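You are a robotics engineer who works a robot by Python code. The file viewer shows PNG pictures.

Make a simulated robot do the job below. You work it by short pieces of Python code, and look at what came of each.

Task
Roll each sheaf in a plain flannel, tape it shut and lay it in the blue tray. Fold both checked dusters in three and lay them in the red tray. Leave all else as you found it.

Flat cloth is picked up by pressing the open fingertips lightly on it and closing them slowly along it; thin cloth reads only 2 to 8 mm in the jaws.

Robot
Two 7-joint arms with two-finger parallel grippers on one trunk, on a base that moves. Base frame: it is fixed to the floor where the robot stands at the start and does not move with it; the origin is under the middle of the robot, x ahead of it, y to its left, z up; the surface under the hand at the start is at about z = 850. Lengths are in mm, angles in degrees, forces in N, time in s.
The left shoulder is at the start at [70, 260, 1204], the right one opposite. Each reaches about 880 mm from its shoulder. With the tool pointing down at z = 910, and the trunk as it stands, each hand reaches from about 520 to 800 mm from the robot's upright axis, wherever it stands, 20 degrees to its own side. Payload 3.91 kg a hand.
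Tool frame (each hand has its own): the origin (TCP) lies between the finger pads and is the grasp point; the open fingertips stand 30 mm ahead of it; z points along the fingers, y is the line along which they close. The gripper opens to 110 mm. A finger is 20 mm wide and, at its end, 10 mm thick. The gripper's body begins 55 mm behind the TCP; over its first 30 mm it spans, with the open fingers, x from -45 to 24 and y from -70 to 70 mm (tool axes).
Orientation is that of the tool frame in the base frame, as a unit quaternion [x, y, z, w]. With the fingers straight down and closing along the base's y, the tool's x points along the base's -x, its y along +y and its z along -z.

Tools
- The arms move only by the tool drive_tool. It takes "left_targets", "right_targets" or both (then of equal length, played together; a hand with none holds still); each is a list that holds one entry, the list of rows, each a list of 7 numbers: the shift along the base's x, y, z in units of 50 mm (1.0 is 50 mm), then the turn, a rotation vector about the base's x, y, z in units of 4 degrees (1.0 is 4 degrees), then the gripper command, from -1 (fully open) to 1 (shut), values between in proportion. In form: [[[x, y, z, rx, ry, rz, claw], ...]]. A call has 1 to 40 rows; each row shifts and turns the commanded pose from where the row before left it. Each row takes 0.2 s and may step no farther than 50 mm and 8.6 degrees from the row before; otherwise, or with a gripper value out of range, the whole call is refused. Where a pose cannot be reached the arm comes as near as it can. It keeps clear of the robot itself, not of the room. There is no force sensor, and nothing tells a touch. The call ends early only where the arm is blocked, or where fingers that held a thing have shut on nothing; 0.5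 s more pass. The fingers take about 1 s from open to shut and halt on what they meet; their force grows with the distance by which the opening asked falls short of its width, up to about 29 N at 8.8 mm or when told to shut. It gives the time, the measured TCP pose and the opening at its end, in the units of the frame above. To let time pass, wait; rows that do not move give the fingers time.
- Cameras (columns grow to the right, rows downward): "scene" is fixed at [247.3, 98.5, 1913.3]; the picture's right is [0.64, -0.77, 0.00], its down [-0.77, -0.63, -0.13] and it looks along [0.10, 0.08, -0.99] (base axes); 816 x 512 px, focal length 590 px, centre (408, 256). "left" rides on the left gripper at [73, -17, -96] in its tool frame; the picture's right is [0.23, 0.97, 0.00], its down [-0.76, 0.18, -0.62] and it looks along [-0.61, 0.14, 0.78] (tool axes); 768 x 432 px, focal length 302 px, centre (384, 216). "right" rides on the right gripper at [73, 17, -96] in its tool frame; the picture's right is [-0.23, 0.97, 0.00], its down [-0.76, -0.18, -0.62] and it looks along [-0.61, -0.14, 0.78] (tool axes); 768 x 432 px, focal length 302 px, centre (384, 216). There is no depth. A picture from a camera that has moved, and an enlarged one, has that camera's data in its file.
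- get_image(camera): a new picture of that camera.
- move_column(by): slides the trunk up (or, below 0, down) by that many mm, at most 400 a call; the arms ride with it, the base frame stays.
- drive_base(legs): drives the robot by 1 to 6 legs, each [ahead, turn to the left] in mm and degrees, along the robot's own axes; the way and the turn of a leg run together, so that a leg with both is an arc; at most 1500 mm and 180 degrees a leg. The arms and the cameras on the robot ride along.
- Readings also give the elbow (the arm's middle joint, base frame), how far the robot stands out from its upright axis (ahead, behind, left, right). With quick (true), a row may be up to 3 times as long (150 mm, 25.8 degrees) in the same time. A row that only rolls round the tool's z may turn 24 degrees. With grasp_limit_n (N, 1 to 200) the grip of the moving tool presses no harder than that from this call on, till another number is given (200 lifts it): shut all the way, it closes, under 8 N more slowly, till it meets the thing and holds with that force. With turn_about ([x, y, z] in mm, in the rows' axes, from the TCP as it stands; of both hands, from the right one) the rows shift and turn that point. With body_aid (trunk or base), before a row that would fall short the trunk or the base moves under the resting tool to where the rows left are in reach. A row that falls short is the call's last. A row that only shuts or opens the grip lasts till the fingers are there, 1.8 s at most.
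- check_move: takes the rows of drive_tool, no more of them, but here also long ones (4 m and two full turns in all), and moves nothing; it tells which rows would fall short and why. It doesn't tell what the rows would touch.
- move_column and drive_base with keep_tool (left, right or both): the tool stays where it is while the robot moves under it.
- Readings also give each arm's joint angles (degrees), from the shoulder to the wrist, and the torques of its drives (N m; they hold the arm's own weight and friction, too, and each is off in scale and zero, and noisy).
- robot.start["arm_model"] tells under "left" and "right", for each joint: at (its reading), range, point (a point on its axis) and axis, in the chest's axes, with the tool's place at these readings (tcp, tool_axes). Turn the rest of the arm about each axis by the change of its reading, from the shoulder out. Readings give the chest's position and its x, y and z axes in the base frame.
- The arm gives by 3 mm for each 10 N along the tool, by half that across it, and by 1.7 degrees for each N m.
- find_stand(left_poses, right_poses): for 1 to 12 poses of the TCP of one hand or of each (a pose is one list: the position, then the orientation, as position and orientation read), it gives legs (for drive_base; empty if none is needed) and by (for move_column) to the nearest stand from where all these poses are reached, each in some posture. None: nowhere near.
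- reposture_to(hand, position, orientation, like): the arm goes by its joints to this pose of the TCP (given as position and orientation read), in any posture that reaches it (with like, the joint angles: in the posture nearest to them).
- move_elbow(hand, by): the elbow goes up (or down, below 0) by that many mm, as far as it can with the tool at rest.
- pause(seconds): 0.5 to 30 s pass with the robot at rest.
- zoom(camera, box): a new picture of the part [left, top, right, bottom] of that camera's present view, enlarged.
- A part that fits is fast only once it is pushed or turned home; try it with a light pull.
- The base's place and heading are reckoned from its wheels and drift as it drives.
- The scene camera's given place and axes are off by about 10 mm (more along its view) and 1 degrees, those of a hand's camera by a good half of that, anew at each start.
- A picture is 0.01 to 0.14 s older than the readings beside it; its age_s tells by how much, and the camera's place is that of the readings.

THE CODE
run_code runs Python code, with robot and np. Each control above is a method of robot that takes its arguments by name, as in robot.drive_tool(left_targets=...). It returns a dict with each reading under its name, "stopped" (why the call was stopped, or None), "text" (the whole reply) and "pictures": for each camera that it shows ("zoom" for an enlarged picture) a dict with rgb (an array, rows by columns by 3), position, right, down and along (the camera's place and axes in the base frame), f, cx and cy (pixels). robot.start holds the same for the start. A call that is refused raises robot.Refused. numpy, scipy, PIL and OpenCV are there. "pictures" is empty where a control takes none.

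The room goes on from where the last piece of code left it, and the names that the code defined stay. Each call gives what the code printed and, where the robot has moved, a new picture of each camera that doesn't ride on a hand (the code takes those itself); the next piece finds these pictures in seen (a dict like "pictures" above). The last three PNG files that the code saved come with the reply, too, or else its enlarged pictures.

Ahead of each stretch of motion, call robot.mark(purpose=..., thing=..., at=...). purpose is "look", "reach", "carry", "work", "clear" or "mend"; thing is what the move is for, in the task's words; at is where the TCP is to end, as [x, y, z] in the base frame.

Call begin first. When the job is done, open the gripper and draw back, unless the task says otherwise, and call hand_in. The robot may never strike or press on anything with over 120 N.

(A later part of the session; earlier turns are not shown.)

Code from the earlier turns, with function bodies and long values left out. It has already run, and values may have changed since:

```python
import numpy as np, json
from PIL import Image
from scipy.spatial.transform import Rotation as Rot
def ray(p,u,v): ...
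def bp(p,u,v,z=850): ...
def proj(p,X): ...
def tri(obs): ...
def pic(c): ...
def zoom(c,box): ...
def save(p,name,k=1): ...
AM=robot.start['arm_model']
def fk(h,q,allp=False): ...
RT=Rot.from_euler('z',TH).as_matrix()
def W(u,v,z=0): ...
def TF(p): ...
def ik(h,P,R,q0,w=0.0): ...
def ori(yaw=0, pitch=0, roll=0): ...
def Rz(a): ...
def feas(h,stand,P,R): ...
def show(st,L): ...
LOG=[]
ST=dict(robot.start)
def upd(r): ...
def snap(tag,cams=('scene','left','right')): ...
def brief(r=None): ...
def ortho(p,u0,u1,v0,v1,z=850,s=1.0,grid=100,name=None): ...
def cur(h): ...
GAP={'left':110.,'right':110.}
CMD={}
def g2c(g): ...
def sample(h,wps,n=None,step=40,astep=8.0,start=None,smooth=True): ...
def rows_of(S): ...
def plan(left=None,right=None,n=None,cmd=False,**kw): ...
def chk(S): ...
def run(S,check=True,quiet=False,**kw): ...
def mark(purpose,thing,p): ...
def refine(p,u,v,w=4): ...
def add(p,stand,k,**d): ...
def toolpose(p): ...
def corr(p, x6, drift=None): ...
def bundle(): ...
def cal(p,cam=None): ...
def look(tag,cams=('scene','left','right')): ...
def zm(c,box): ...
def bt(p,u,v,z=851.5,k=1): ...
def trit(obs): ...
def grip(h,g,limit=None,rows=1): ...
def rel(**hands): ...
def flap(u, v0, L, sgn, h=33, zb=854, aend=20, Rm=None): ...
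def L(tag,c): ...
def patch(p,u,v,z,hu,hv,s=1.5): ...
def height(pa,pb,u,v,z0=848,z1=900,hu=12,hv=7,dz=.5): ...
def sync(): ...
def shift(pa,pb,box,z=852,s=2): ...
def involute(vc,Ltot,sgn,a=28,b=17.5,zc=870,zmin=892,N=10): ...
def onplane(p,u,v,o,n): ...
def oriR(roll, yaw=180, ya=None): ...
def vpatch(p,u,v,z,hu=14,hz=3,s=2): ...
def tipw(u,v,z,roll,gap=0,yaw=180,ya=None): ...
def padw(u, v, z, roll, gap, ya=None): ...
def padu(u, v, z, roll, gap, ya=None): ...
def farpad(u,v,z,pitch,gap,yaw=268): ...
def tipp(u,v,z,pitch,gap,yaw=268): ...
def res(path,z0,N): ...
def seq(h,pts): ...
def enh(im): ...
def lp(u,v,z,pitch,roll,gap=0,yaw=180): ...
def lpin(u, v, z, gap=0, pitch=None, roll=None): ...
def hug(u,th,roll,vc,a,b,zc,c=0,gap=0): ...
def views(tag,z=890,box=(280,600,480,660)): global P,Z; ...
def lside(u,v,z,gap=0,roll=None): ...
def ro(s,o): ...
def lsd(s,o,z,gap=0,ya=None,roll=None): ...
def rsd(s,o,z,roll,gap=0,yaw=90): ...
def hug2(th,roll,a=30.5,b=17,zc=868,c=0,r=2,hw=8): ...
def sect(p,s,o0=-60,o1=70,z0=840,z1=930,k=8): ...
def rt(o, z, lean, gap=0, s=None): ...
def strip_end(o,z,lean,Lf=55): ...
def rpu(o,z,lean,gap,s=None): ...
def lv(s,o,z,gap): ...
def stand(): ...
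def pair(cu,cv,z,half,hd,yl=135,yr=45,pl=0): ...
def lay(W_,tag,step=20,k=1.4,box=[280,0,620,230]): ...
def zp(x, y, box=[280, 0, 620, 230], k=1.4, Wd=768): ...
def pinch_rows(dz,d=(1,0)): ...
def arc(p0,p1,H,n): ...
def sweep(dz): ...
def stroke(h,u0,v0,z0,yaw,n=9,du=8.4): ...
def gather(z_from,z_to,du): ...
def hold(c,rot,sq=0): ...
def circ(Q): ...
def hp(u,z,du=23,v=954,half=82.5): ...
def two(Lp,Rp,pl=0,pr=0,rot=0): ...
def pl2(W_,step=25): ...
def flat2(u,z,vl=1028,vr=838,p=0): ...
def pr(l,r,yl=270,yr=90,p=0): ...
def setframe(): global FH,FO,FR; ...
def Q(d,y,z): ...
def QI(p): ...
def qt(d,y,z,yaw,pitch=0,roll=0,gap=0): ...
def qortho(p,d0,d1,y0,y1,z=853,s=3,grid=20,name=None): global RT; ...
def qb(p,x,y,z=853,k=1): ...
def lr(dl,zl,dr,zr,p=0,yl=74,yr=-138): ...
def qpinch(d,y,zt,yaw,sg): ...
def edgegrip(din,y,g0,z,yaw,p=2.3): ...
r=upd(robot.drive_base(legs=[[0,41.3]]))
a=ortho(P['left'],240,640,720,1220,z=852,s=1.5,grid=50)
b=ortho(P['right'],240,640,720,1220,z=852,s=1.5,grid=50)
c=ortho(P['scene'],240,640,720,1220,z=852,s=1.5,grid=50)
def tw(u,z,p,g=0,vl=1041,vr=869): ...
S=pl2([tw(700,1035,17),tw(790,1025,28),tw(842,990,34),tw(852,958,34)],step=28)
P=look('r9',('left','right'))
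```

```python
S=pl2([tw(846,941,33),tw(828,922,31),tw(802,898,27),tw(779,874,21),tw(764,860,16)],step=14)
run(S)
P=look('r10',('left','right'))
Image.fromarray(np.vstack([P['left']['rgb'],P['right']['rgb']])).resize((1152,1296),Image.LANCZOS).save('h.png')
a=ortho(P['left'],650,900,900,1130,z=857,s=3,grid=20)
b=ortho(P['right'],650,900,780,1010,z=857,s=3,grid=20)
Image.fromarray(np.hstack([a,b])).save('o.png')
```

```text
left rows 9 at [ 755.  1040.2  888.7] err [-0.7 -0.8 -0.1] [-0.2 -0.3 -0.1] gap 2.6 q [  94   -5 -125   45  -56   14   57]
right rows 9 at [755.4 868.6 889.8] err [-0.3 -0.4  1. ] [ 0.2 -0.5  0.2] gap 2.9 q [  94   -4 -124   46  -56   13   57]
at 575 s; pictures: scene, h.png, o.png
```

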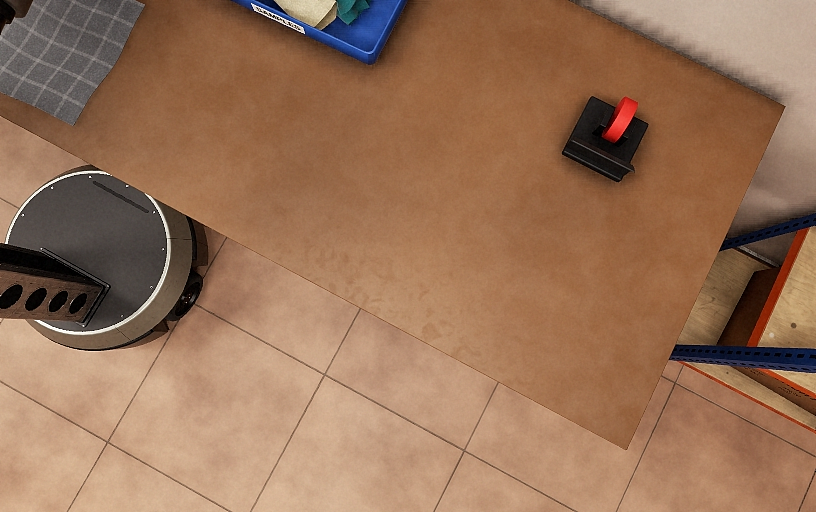

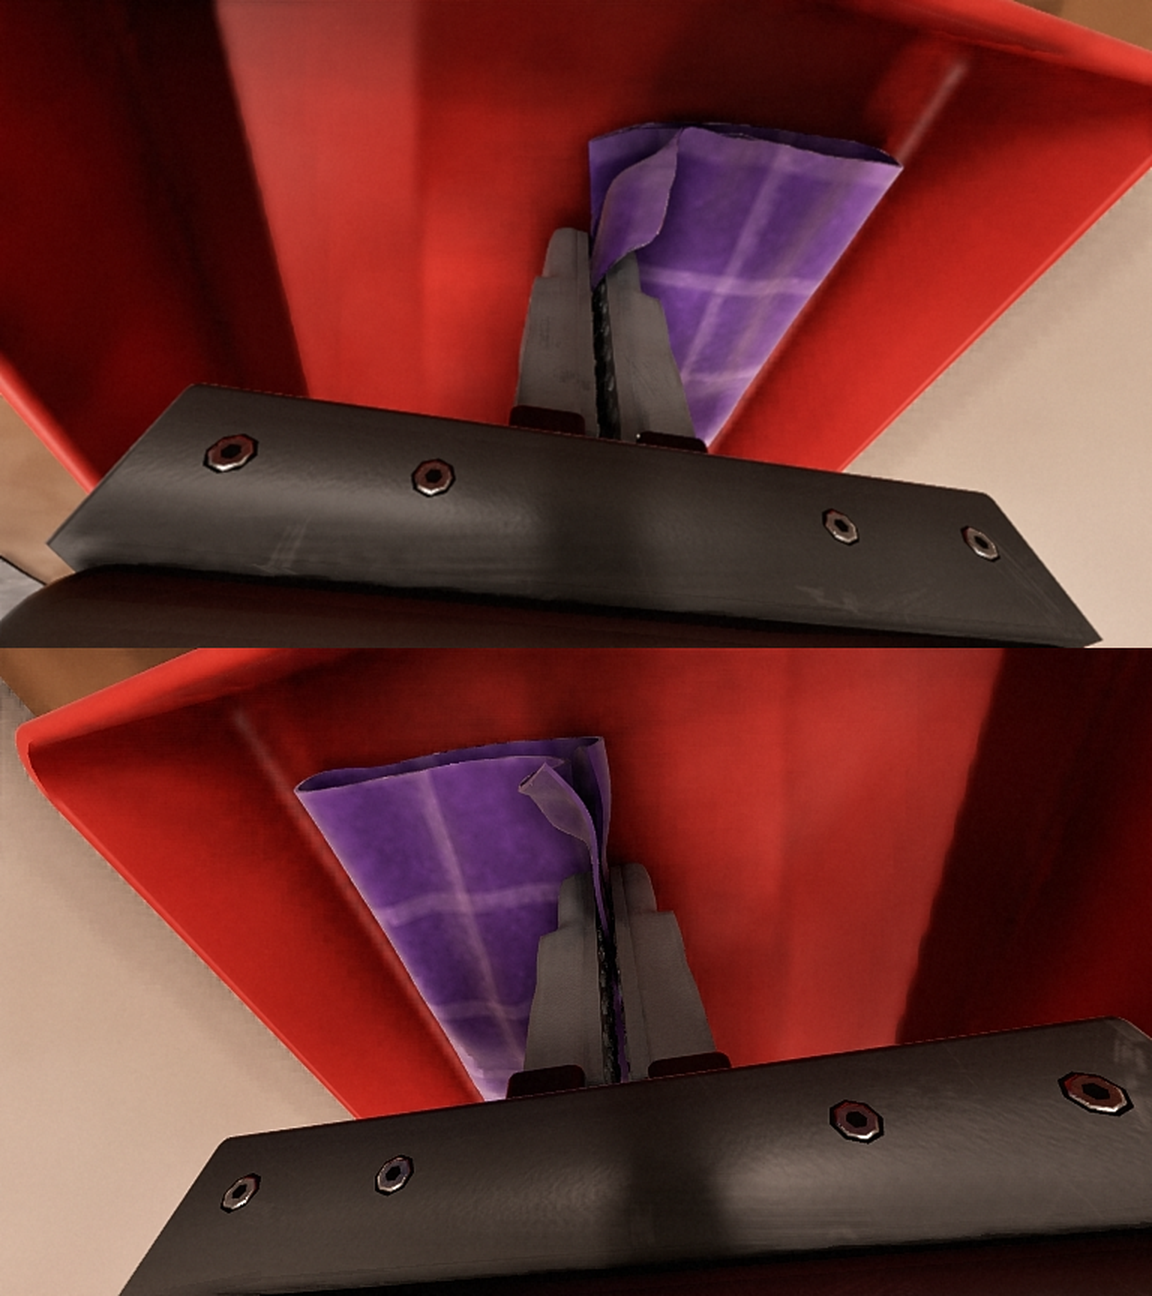

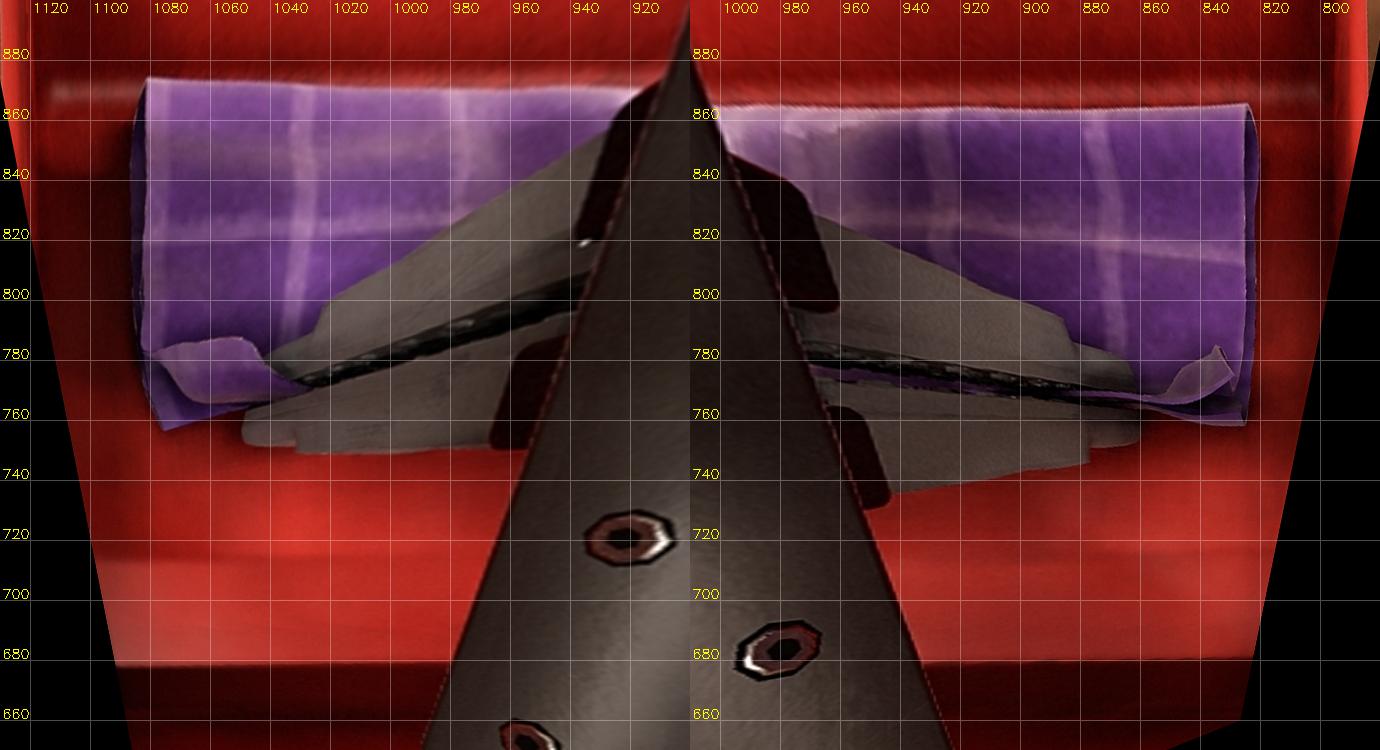

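```python
mark('clear','purple duster',(700,1041,960))
Wp=[tw(763,860.5,16,7),tw(760,861,16,14),tw(753,862,15,18),tw(744,863,14,20),tw(734,866,13,20),tw(724,875,12,22),tw(718,900,11,24),tw(712,930,10,26)]
S={'left':seq('left',[w[0] for w in Wp]),'right':seq('right',[w[1] for w in Wp])}
run(S)
P=look('r11',('left','right'))
Image.fromarray(np.vstack([P['left']['rgb'],P['right']['rgb']])).resize((1152,1296),Image.LANCZOS).save('h.png')
a=ortho(P['left'],650,900,900,1130,z=857,s=3,grid=20)
b=ortho(P['right'],650,900,780,1010,z=857,s=3,grid=20)
Image.fromarray(np.hstack([a,b])).save('o.png')
```

```text
left rows 8 at [ 706.3 1040.3  959.8] err [-0.5 -0.7  0.3] [-0.  -0.1  0.1] gap 24.2 q [ 102    1 -118   60  -67   16   61]
right rows 8 at [706.5 868.9 959.4] err [-0.3 -0.1 -0.1] [-0.   0.2  0.1] gap 24.2 q [ 102    1 -117   60  -67   16   61]
at 577 s; pictures: scene, h.png, o.png
```

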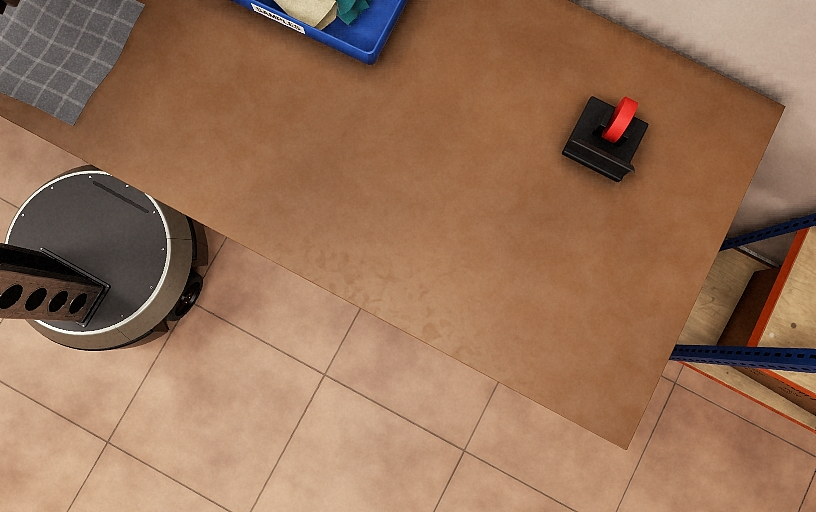

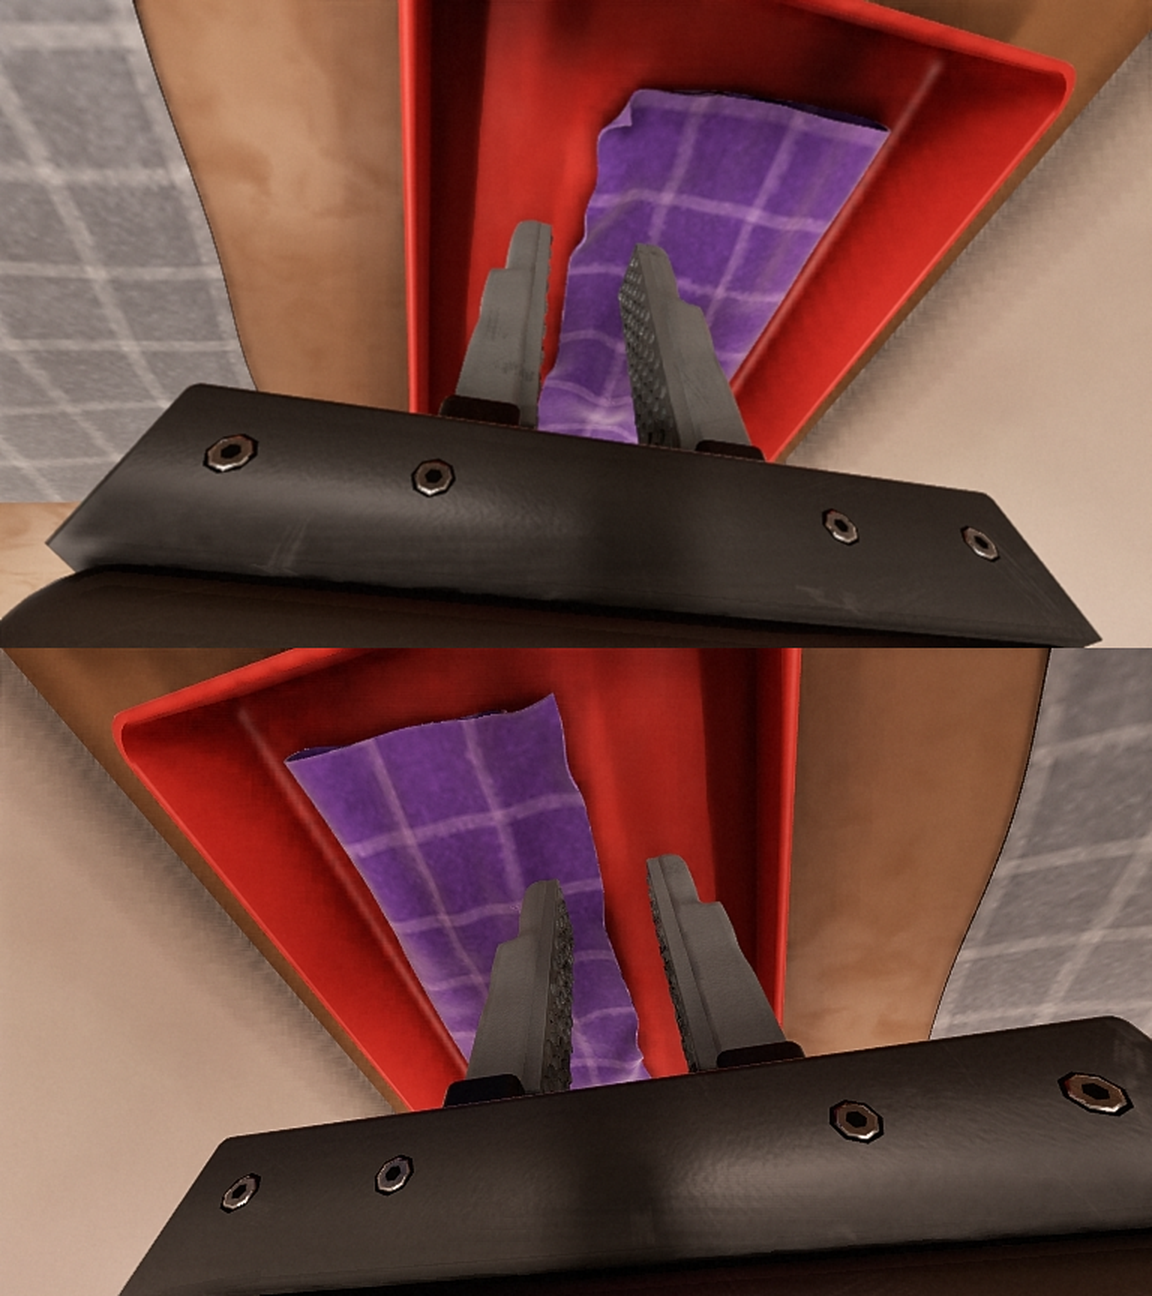

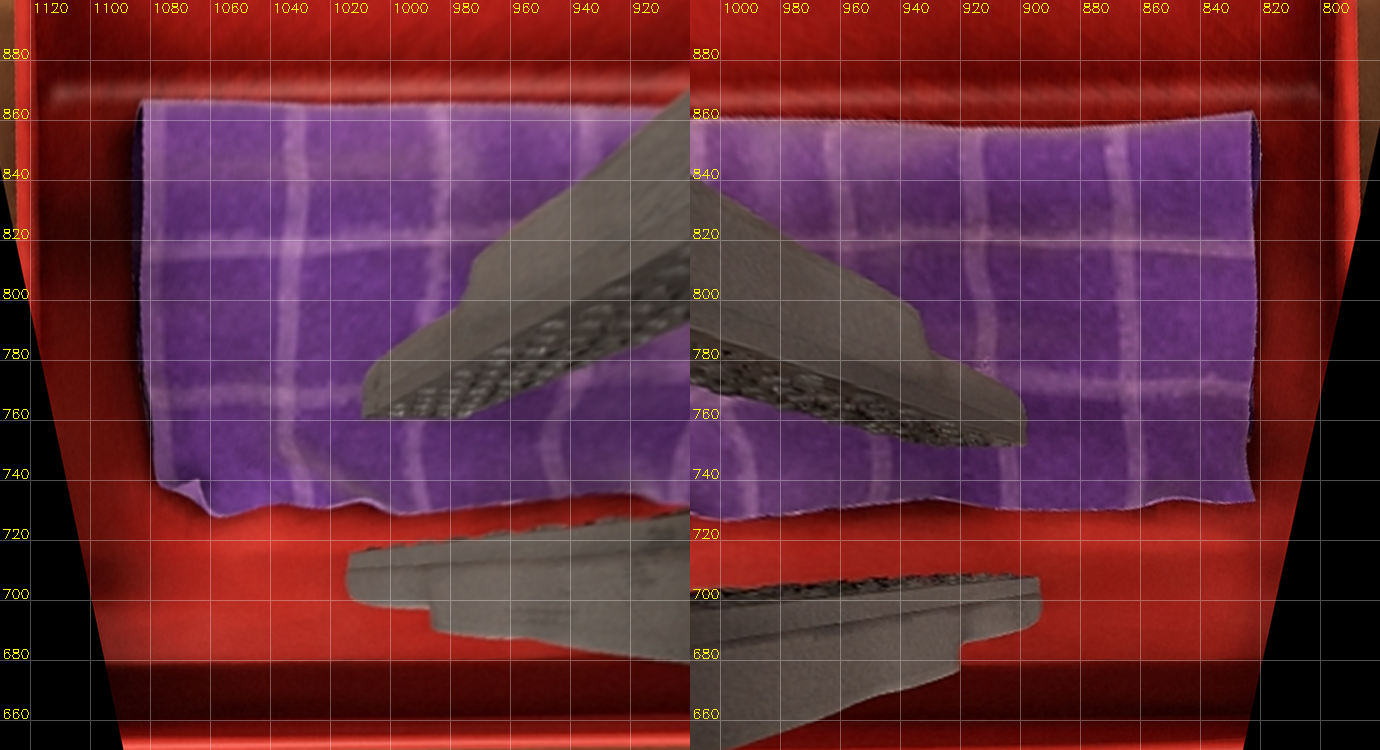

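```python
G8={p['cam']:cal(p) for p in LOG if p['tag']=='r8'}
a=ortho(G8['left'],260,620,740,1200,z=852,s=1.6,grid=20)
b=ortho(G8['right'],260,620,740,1200,z=852,s=1.6,grid=20)
Image.fromarray(np.hstack([a,b])).save('o.png')
c=ortho(G8['scene'],260,620,740,1200,z=852,s=1.6,grid=20,name='o3.png')
print(ST.keys()); print(ST['text'] if 'text' in ST else '')
```

```text
dict_keys(['stopped', 'text', 't', 'left_position', 'left_orientation', 'left_finger_gap', 'left_joint angles', 'left_joint torques', 'left_elbow', 'right_position', 'right_orientation', 'right_finger_gap', 'right_joint angles', 'right_joint torques', 'right_elbow', 'trunk travel left (down, up)', 'robot x, y, heading', 'stands out', 'chest position', 'chest axes', 'pictures', 'arm_model', 'taken', "left joints allow a turn about the tool's z of", "right joints allow a turn about the tool's z of", 'stopped in leg 1', 'stopped in leg 2'])
t: 0.0
left_position: [475.3, 331.7, 1147.5]
left_orientation: [0.001, 1.0, 0.001, 0.002]
left_finger_gap: 109.9
left_joint angles: [141.6, 39.0, -129.1, 110.0, -74.8, 34.5, 151.9]
left_joint torques: [11.96, -9.08, 7.05, -4.39, -0.07, -0.04, -0.13]
left_elbow: [277.0, 480.0, 1434.0]
right_position: [316.7, -12.9, 1186.3]
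right_orientation: [0.002, 1.0, -0.001, -0.001]
right_finger_gap: 109.9
right_joint angles: [134.8, 5.3, -85.5, 120.8, -70.0, 41.8, -144.8]
right_joint torques: [13.78, 4.82, 5.73, -4.6, 0.01, 0.02, -0.05]
right_elbow: [338.0, -264.0, 1473.0]
trunk travel left (down, up): [-714.0, 226.0]
robot x, y, heading: [0.9, 0.2, -0.3]
stands out: [530.0, 280.0, 560.0, 330.0]
chest position: [0.2, 0.2, 1203.8]
chest axes: [[1.0, 0.0, -0.0002], [0.0, 1.0, -0.0002], [0.0002, 0.0002, 1.0]]
at 577 s; pictures: o.png, o3.png
```

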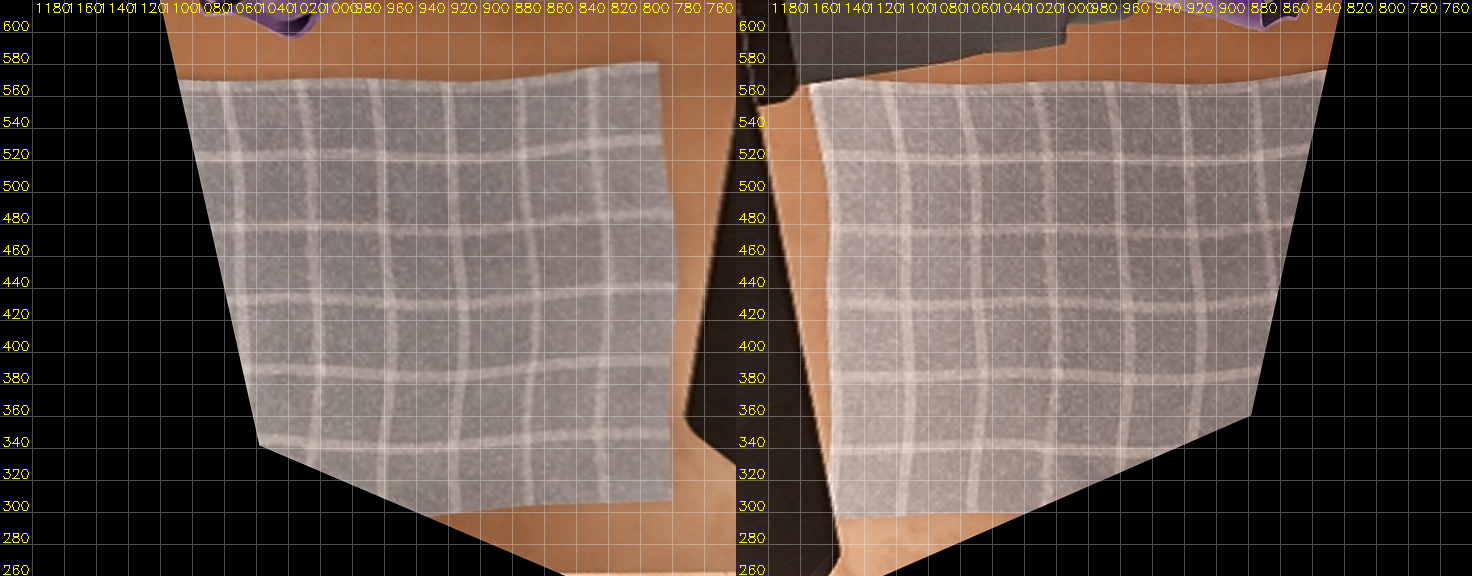

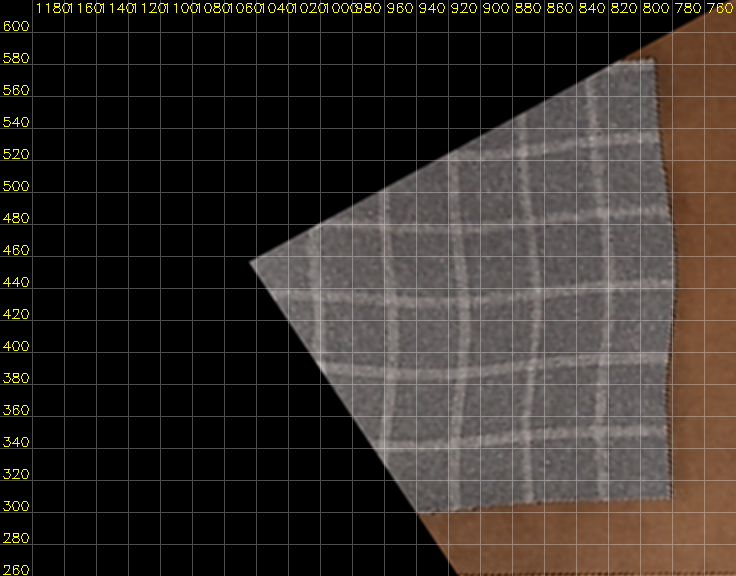

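```python
FO=np.array([445.,781.,0]);FH=92.;FR=Rz(FH)
for c in[(308,782),(582,790),(296,1137),(568,1153)]: print(QI((*c,0)).round(0))
key=[(23,851),(110,935),(190,855),(335,851),(250,935)]
def poses(h): return [qt(d,87 if h=='left' else -87,z,270 if h=='left' else 90) for d,z in key]
def pz(p): return [float(x) for x in W(*p[0])]+[float(x) for x in Rot.from_matrix(RT@p[1]).as_quat()]
r=robot.find_stand(left_poses=[pz(p) for p in poses('left')],right_poses=[pz(p) for p in poses('right')])
print(r if not isinstance(r,dict) else {k:v for k,v in r.items() if k in('text','legs','by')})
print(ST['stands out'])
```

```text
[  6. 137.   0.]
[   4. -137.    0.]
[361. 136.   0.]
[ 367. -136.    0.]
{'text': 'legs: [[0.0, -78.7], [382.4, 0.0], [0.0, 138.7]]\nby: -100.0', 'legs': [[0.0, -78.7], [382.4, 0.0], [0.0, 138.7]], 'by': -100.0}
[710.0, 280.0, 330.0, 330.0]
at 577 s; pictures: scene
```

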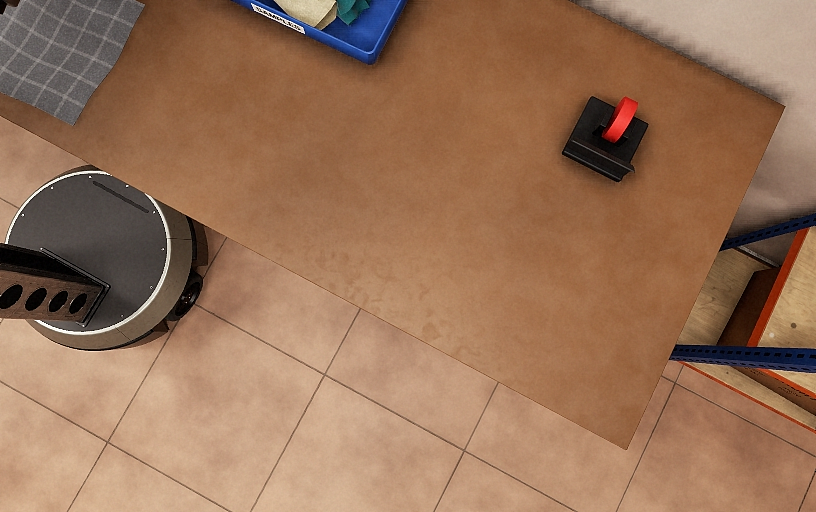

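```python
import time
t0=time.time()
print(AM['left']['range'])
def marg(st):
    ms=[]
    for h in('left','right'):
        q0=np.array([98,8,-112,100,-68,3,90.])
        for (d,z) in [(20,850),(110,940),(338,850),(250,940)]:
            P_,R_,_=qt(d,87 if h=='left' else -87,z,270 if h=='left' else 90)
            Rb=Rz(st[2]);q,err,m,el=ik(h,Rb.T@(P_-[st[0],st[1],st[3]]),Rb.T@R_,q0)
            ms.append(m if err<2 else -err)
            if err>=2: return ms
    return ms
res=[]
for hd in(40,50,60,70):
  for su in(40,70,100):
    for sv in(520,560,600,640):
      for zc in(1202,1140):
        ms=marg((su,sv,hd,zc));res.append((min(ms),(su,sv,hd,zc),np.round(ms).astype(int).tolist()))
res.sort(key=lambda x:-x[0])
for r_ in res[:15]:print(r_)
print(time.time()-t0)
```

```text
[[-66.0, 170.0], [-23.0, 147.0], [-147.0, 147.0], [2.0, 144.0], [-84.0, 84.0], [-115.0, 115.0], [-172.0, 172.0]]
(np.float64(0.9557181224027431), (70, 640, 50, 1140), [1, 12, 12, 13, 12, 13, 7, 12])
(np.float64(0.8468657921099236), (100, 640, 50, 1202), [1, 7, 13, 13, 13, 14, 6, 13])
(np.float64(0.3060836505072366), (70, 640, 50, 1202), [0, 11, 13, 13, 12, 13, 6, 13])
(np.float64(-2.117178615607402), (100, 600, 60, 1140), [-2])
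(np.float64(-2.3489707263532513), (40, 640, 40, 1140), [-2])
(np.float64(-6.714226188833866), (100, 600, 60, 1202), [-7])
(np.float64(-7.3682743559468795), (100, 640, 50, 1140), [-7])
(np.float64(-8.762692092962435), (40, 640, 50, 1140), [-9])
(np.float64(-8.971521219979754), (100, 520, 70, 1140), [-9])
(np.float64(-9.138163788530646), (70, 600, 40, 1140), [-9])
(np.float64(-9.606017505600612), (70, 640, 40, 1202), [-10])
(np.float64(-12.541849713244481), (100, 560, 40, 1140), [-13])
(np.float64(-12.973348108408391), (40, 640, 50, 1202), [-13])
(np.float64(-13.645925584124404), (100, 520, 70, 1202), [-14])
(np.float64(-15.752647657071742), (40, 560, 60, 1140), [-16])
5.358466386795044
at 577 s; pictures: none, as the robot has not moved
```

```python
def marg2(st,keys):
    ms=[]
    for h in('left','right'):
        q0=np.array([98,8,-112,100,-68,3,90.])
        for (d,z) in keys:
            P_,R_,_=qt(d,87 if h=='left' else -87,z,270 if h=='left' else 90)
            Rb=Rz(st[2]);q,err,m,el=ik(h,Rb.T@(P_-[st[0],st[1],st[3]]),Rb.T@R_,q0)
            ms.append(m if err<2 else -err)
            if err>=2: return ms
    return ms
K1=[(20,850),(110,940),(215,850)];K2=[(338,850),(250,940),(115,850)]
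res1=[];res2=[]
for hd in(30,40,50,60):
  for su in(-20,20,60,100):
    for sv in(540,580,620,660,700,740):
        st=(su,sv,hd,1202)
        a=marg2(st,K1);b=marg2(st,K2)
        res1.append((min(a),st,np.round(a).astype(int).tolist()));res2.append((min(b),st,np.round(b).astype(int).tolist()))
for res in(res1,res2):
    res.sort(key=lambda x:-x[0])
    for r_ in res[:22]:print(round(r_[0],1),r_[1:])
    print()
```

```text
10.3 ((100, 540, 50, 1202), [10, 13, 13, 14, 14, 11])
9.7 ((60, 540, 50, 1202), [10, 13, 12, 14, 13, 10])
8.1 ((20, 540, 50, 1202), [8, 12, 12, 13, 12, 11])
7.8 ((100, 580, 50, 1202), [8, 13, 13, 14, 14, 13])
7.3 ((60, 580, 50, 1202), [7, 12, 12, 13, 13, 12])
6.9 ((20, 620, 40, 1202), [7, 11, 11, 14, 13, 10])
6.2 ((-20, 620, 40, 1202), [6, 10, 11, 13, 12, 10])
5.9 ((100, 540, 60, 1202), [6, 13, 13, 13, 13, 13])
3.8 ((20, 660, 40, 1202), [4, 8, 11, 13, 14, 12])
3.8 ((20, 580, 50, 1202), [4, 11, 12, 13, 12, 11])
3.0 ((100, 620, 50, 1202), [3, 10, 12, 13, 14, 14])
2.3 ((60, 620, 50, 1202), [2, 11, 12, 13, 13, 13])
2.0 ((60, 580, 40, 1202), [5, 12, 12, 14, 14, 2])
1.7 ((60, 540, 60, 1202), [2, 11, 12, 12, 12, 12])
1.4 ((100, 580, 60, 1202), [1, 12, 13, 12, 13, 13])
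1.3 ((-20, 700, 30, 1202), [1, 2, 10, 14, 13, 10])
1.1 ((-20, 660, 40, 1202), [1, 9, 11, 13, 12, 11])
0.7 ((20, 580, 40, 1202), [8, 11, 12, 14, 13, 1])
0.2 ((60, 620, 40, 1202), [0, 6, 12, 14, 14, 12])
-2.5 ((-20, 740, 30, 1202), [0, -2])
-4.7 ((100, 660, 50, 1202), [-5])
-5.3 ((20, 620, 30, 1202), [-5])

9.4 ((100, 580, 60, 1202), [12, 13, 11, 9, 12, 13])
9.2 ((100, 660, 50, 1202), [13, 13, 9, 11, 14, 14])
9.0 ((60, 660, 50, 1202), [12, 13, 9, 10, 13, 14])
7.8 ((100, 620, 60, 1202), [13, 14, 8, 11, 13, 13])
5.8 ((20, 660, 50, 1202), [12, 12, 6, 10, 12, 13])
5.6 ((20, 740, 40, 1202), [11, 11, 6, 10, 13, 14])
4.4 ((60, 700, 50, 1202), [12, 12, 4, 12, 13, 13])
4.0 ((100, 700, 50, 1202), [13, 13, 4, 13, 14, 13])
3.6 ((60, 620, 60, 1202), [12, 13, 4, 10, 12, 12])
3.4 ((100, 660, 60, 1202), [13, 14, 3, 13, 13, 12])
3.3 ((-20, 740, 40, 1202), [11, 10, 3, 9, 12, 13])
1.2 ((20, 700, 50, 1202), [12, 12, 1, 11, 12, 13])
1.1 ((60, 700, 40, 1202), [12, 12, 1, 1, 13, 14])
0.2 ((100, 620, 50, 1202), [13, 13, 11, 0, 13, 14])
0.0 ((20, 700, 40, 1202), [12, 12, 7, 0, 12, 14])
0.0 ((100, 740, 50, 1202), [12, 12, 0, 14, 15, 13])
-3.0 ((60, 660, 60, 1202), [12, 12, -3])
-3.6 ((20, 700, 30, 1202), [12, 12, -4])
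-4.8 ((100, 660, 40, 1202), [12, 13, -5])
-5.0 ((60, 740, 30, 1202), [12, -5])
-5.4 ((60, 740, 50, 1202), [12, 12, -5])
-6.5 ((60, 740, 40, 1202), [12, 9, -6])
at 577 s; pictures: none, as the robot has not moved
```

```python
st1=(62,552,50.);s0=stand()
def asfrom(p,st,s0):
    Rr=Rz(s0[2]-st[2]);return (np.array([s0[0],s0[1],0])+Rr@(p[0]-np.array([st[0],st[1],0])),Rr@p[1],p[2])
hl=asfrom(qt(40,87,960,270,0,0,38),st1,s0);hr=asfrom(qt(40,-87,960,90,0,0,38),st1,s0)
print(hl[0],hr[0])
mid=tw(670,965,7,28,1030,860)
S=pl2([mid,(hl,hr)],step=40)
print(chk(S))
```

```text
[433.94 895.63 990.  ] [551.27 767.14 990.  ]
every row is in reach
at 577 s; pictures: scene
```

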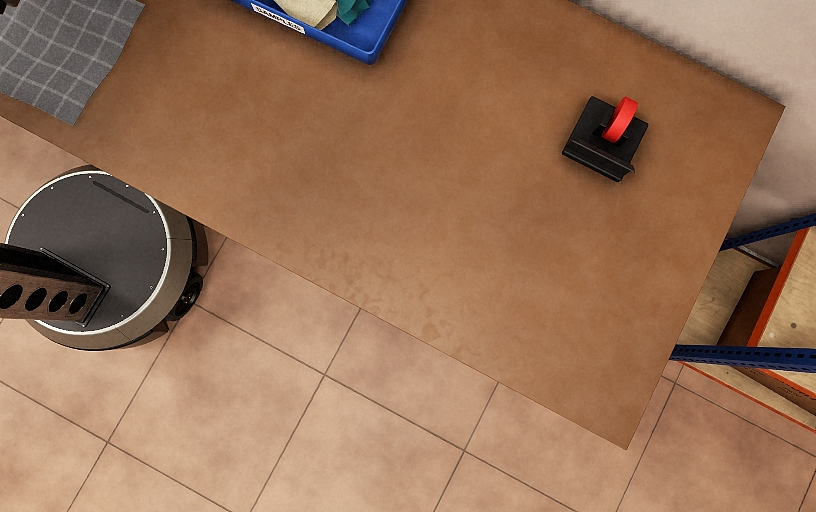

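```python
mark('reach','grey duster',Q(23,87,881))
run(S)
P=look('g0',('left','right'))
dv=np.array(st1[:2])-np.array(s0[:2]);L_=np.hypot(*dv);hd=np.degrees(np.arctan2(-dv[1],-dv[0]))
legs=[[0,float(hd-s0[2])],[-float(L_),0],[0,float(st1[2]-hd)]];print(legs)
r=upd(robot.drive_base(legs=legs));print(r['stopped']);sync();print(stand());brief()
P=look('g1')
a=qortho(P['left'],-60,400,-180,180,z=852,s=2)
b=qortho(P['right'],-60,400,-180,180,z=852,s=2)
Image.fromarray(np.hstack([a,b])).save('o.png')
```

```text
left rows 9 at [433.7 895.1 989.6] err [-0.3 -0.5 -0.4] [-0.1  0.3  0.1] gap 38.4 q [ 108   -9 -100  104  -73   15  155]
right rows 9 at [550.7 766.7 989.6] err [-0.6 -0.4 -0.4] [ 0.2  0.1 -0. ] gap 38.2 q [ 112   24 -115  106  -69   15   38]
[[0, 92.71827541152403], [-396.24779971814814, 0], [0, -43.11827541152404]]
None
(np.float64(54.31706505981886), np.float64(559.4010604595665), 49.4, 1202.6)
t 588.8 stopped None base [-58.3, 559.0, 60.9] chest 1202.6
  left uvz [355.7 821.1 989.7] gap 38.4 q [ 108   -9 -100  104  -73   15  155]
  right uvz [530.  826.2 989.5] gap 38.2 q [ 112   24 -115  106  -69   15   38]
at 589 s; pictures: scene, o.png
```

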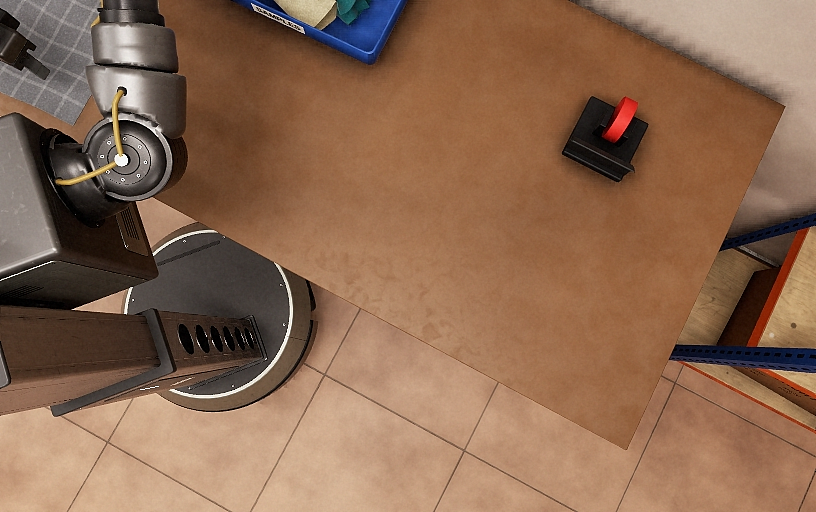

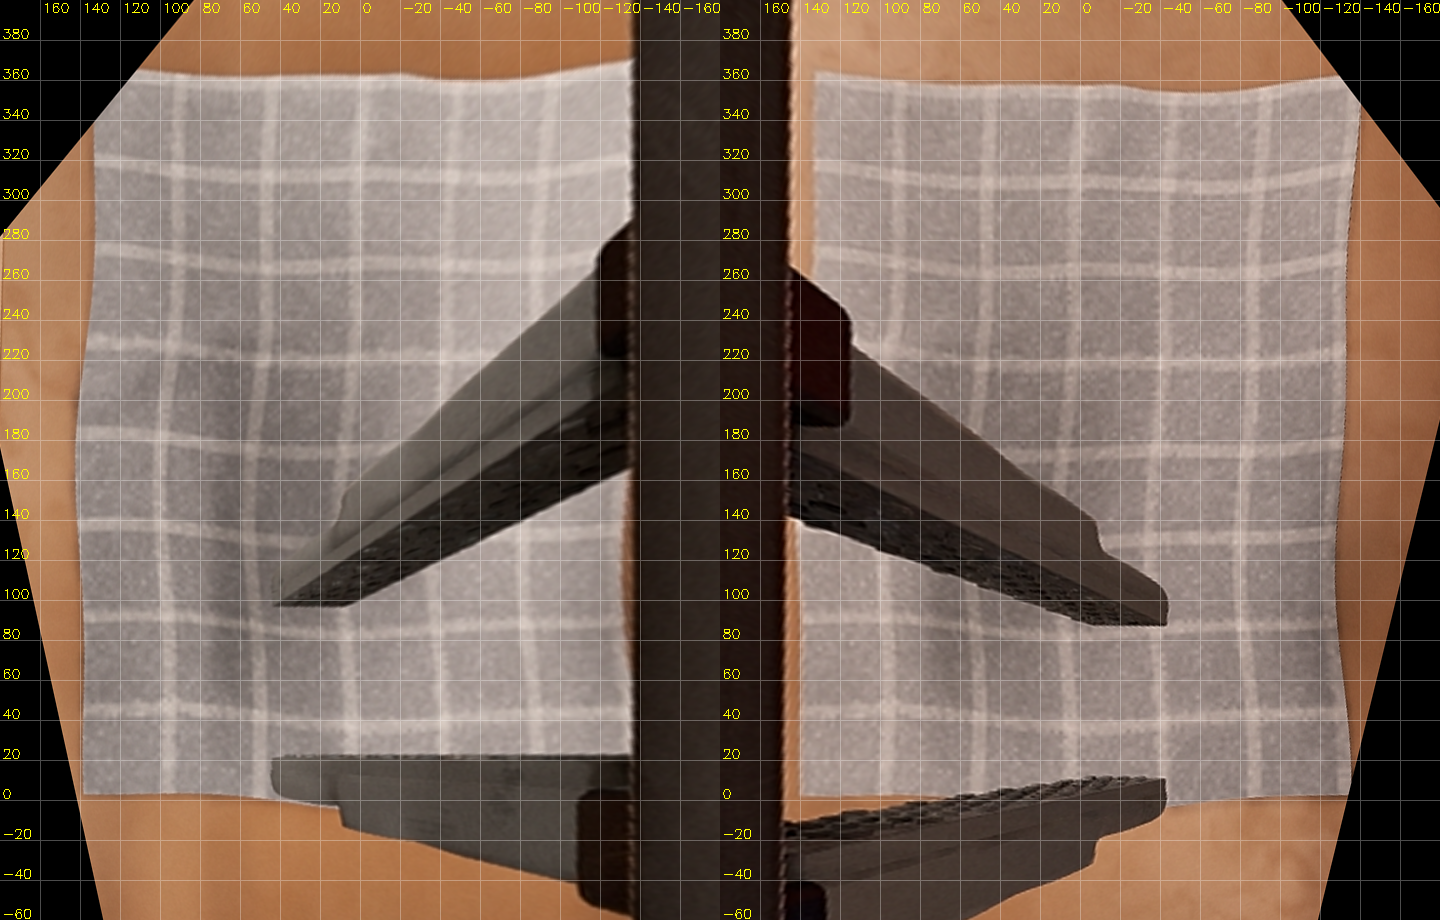

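```python
YL,YR=96,-93
S=pl2([(qt(26,YL,880,270,0,0,38),qt(24,YR,880,90,0,0,38))],step=35)
CM=dict(CMD);GP=dict(GAP)
S['left']+= [(p,R,g) for p,R,g in qpinch(26,YL,849,270,1)]
S['right']+=[(p,R,g) for p,R,g in qpinch(24,YR,848.2,90,1)]
print(chk(S))
```

```text
every row is in reach
at 589 s; pictures: scene
```

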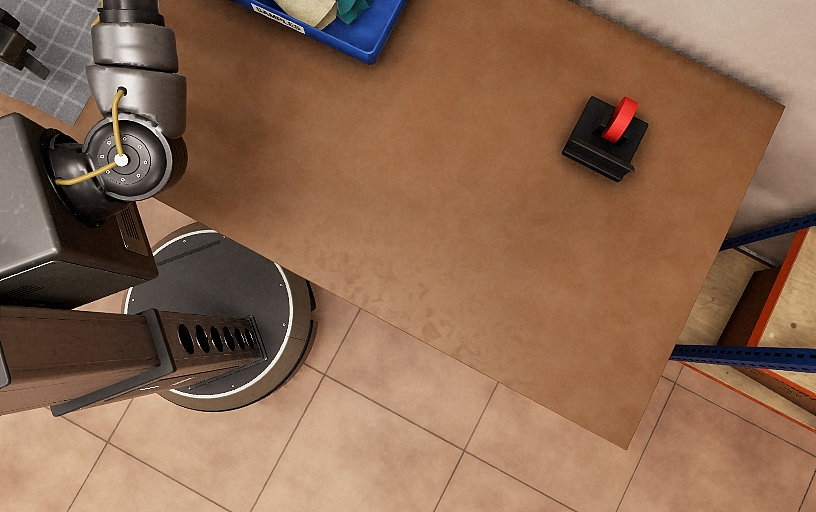

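```python
n0=len(S['left'])-9
run({h:s[:n0] for h,s in S.items()})
S2={h:s[n0-1:] for h,s in S.items()}
for h in('left','right'): print(h,QI(cur(h)[0]).round(1),QI(CMD[h][0]).round(1))
P=look('g2',('left','right'))
a=qortho(P['left'],-30,130,0,160,z=852,s=4)
b=qortho(P['right'],-30,130,-160,0,z=852,s=4)
Image.fromarray(np.hstack([a,b])).save('o.png')
```

```text
left rows 6 at [348. 803. 882.] err [-0.2 -0.6  3. ] [-0.  -0.3  0.2] gap 38.2 q [  97  -13 -110  102  -67    2  157]
right rows 6 at [537.4 807.9 880.9] err [ 0.2 -0.3  2.7] [ 0.1 -0.2  0.2] gap 38.4 q [ 101   26 -121  105  -63    3   35]
left [ 25.4  96.2 882. ] [ 26.  96. 879.]
right [ 23.6 -93.2 880.9] [ 24.  -93.  878.2]
at 590 s; pictures: scene, o.png
```

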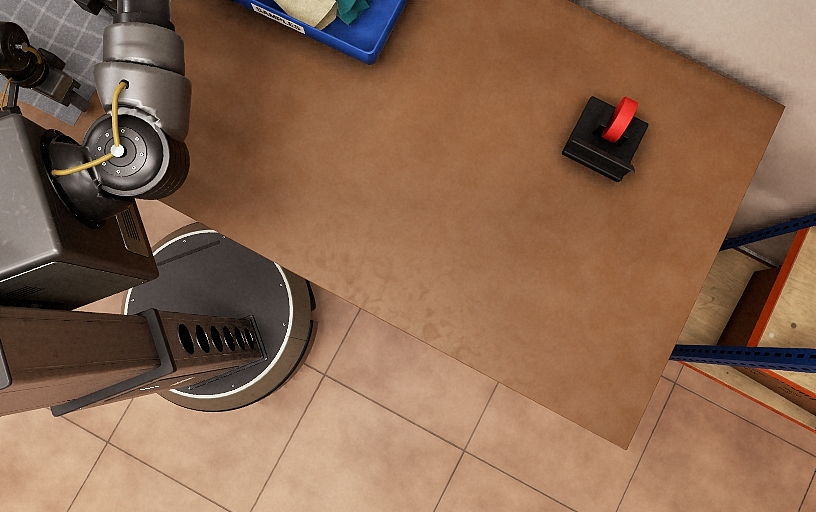

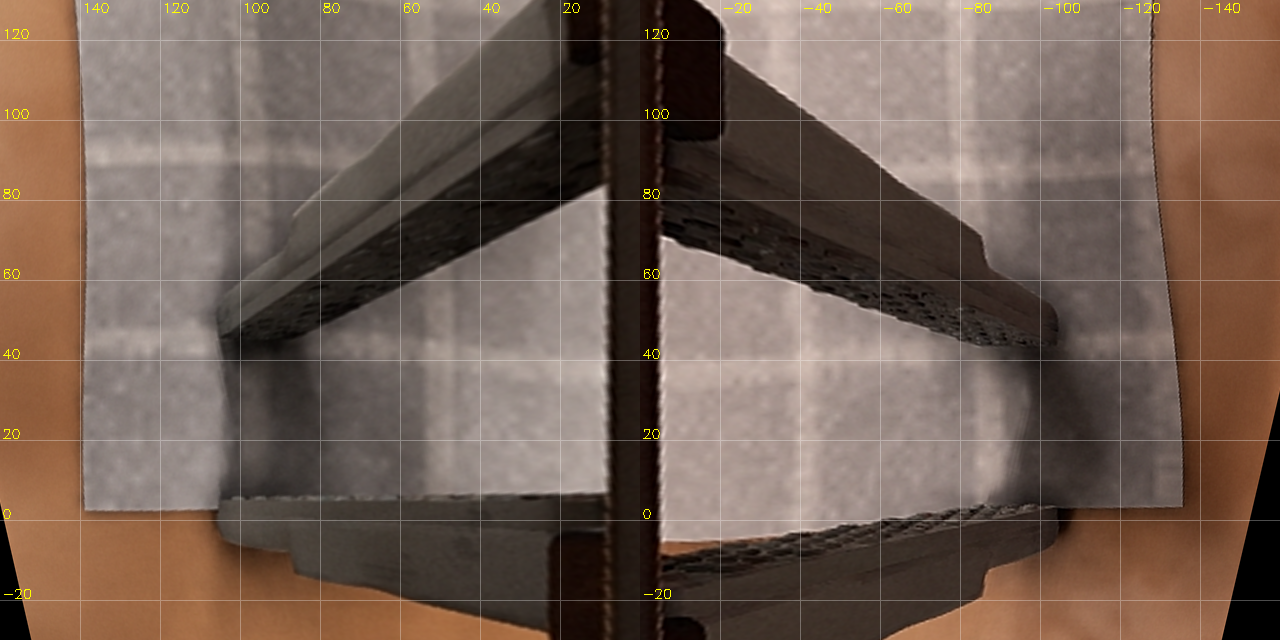

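```python
run(S2)
P=look('g3',('left','right'))
Image.fromarray(np.vstack([P['left']['rgb'],P['right']['rgb']])).resize((1152,1296),Image.LANCZOS).save('h.png')
a=qortho(P['left'],-30,130,0,160,z=852,s=4)
b=qortho(P['right'],-30,130,-160,0,z=852,s=4)
Image.fromarray(np.hstack([a,b])).save('o.png')
```

```text
left rows 9 at [348.4 816.5 882.2] err [ 0.7 -0.6  2. ] [-0.1  0.   0.2] gap 2.4 q [  98  -12 -111  102  -66    3  155]
right rows 9 at [536.  821.1 881. ] err [-0.7 -0.6  1.6] [-0.1 -0.2  0.1] gap 2.2 q [ 100   24 -120  102  -63    4   35]
at 593 s; pictures: scene, h.png, o.png
```

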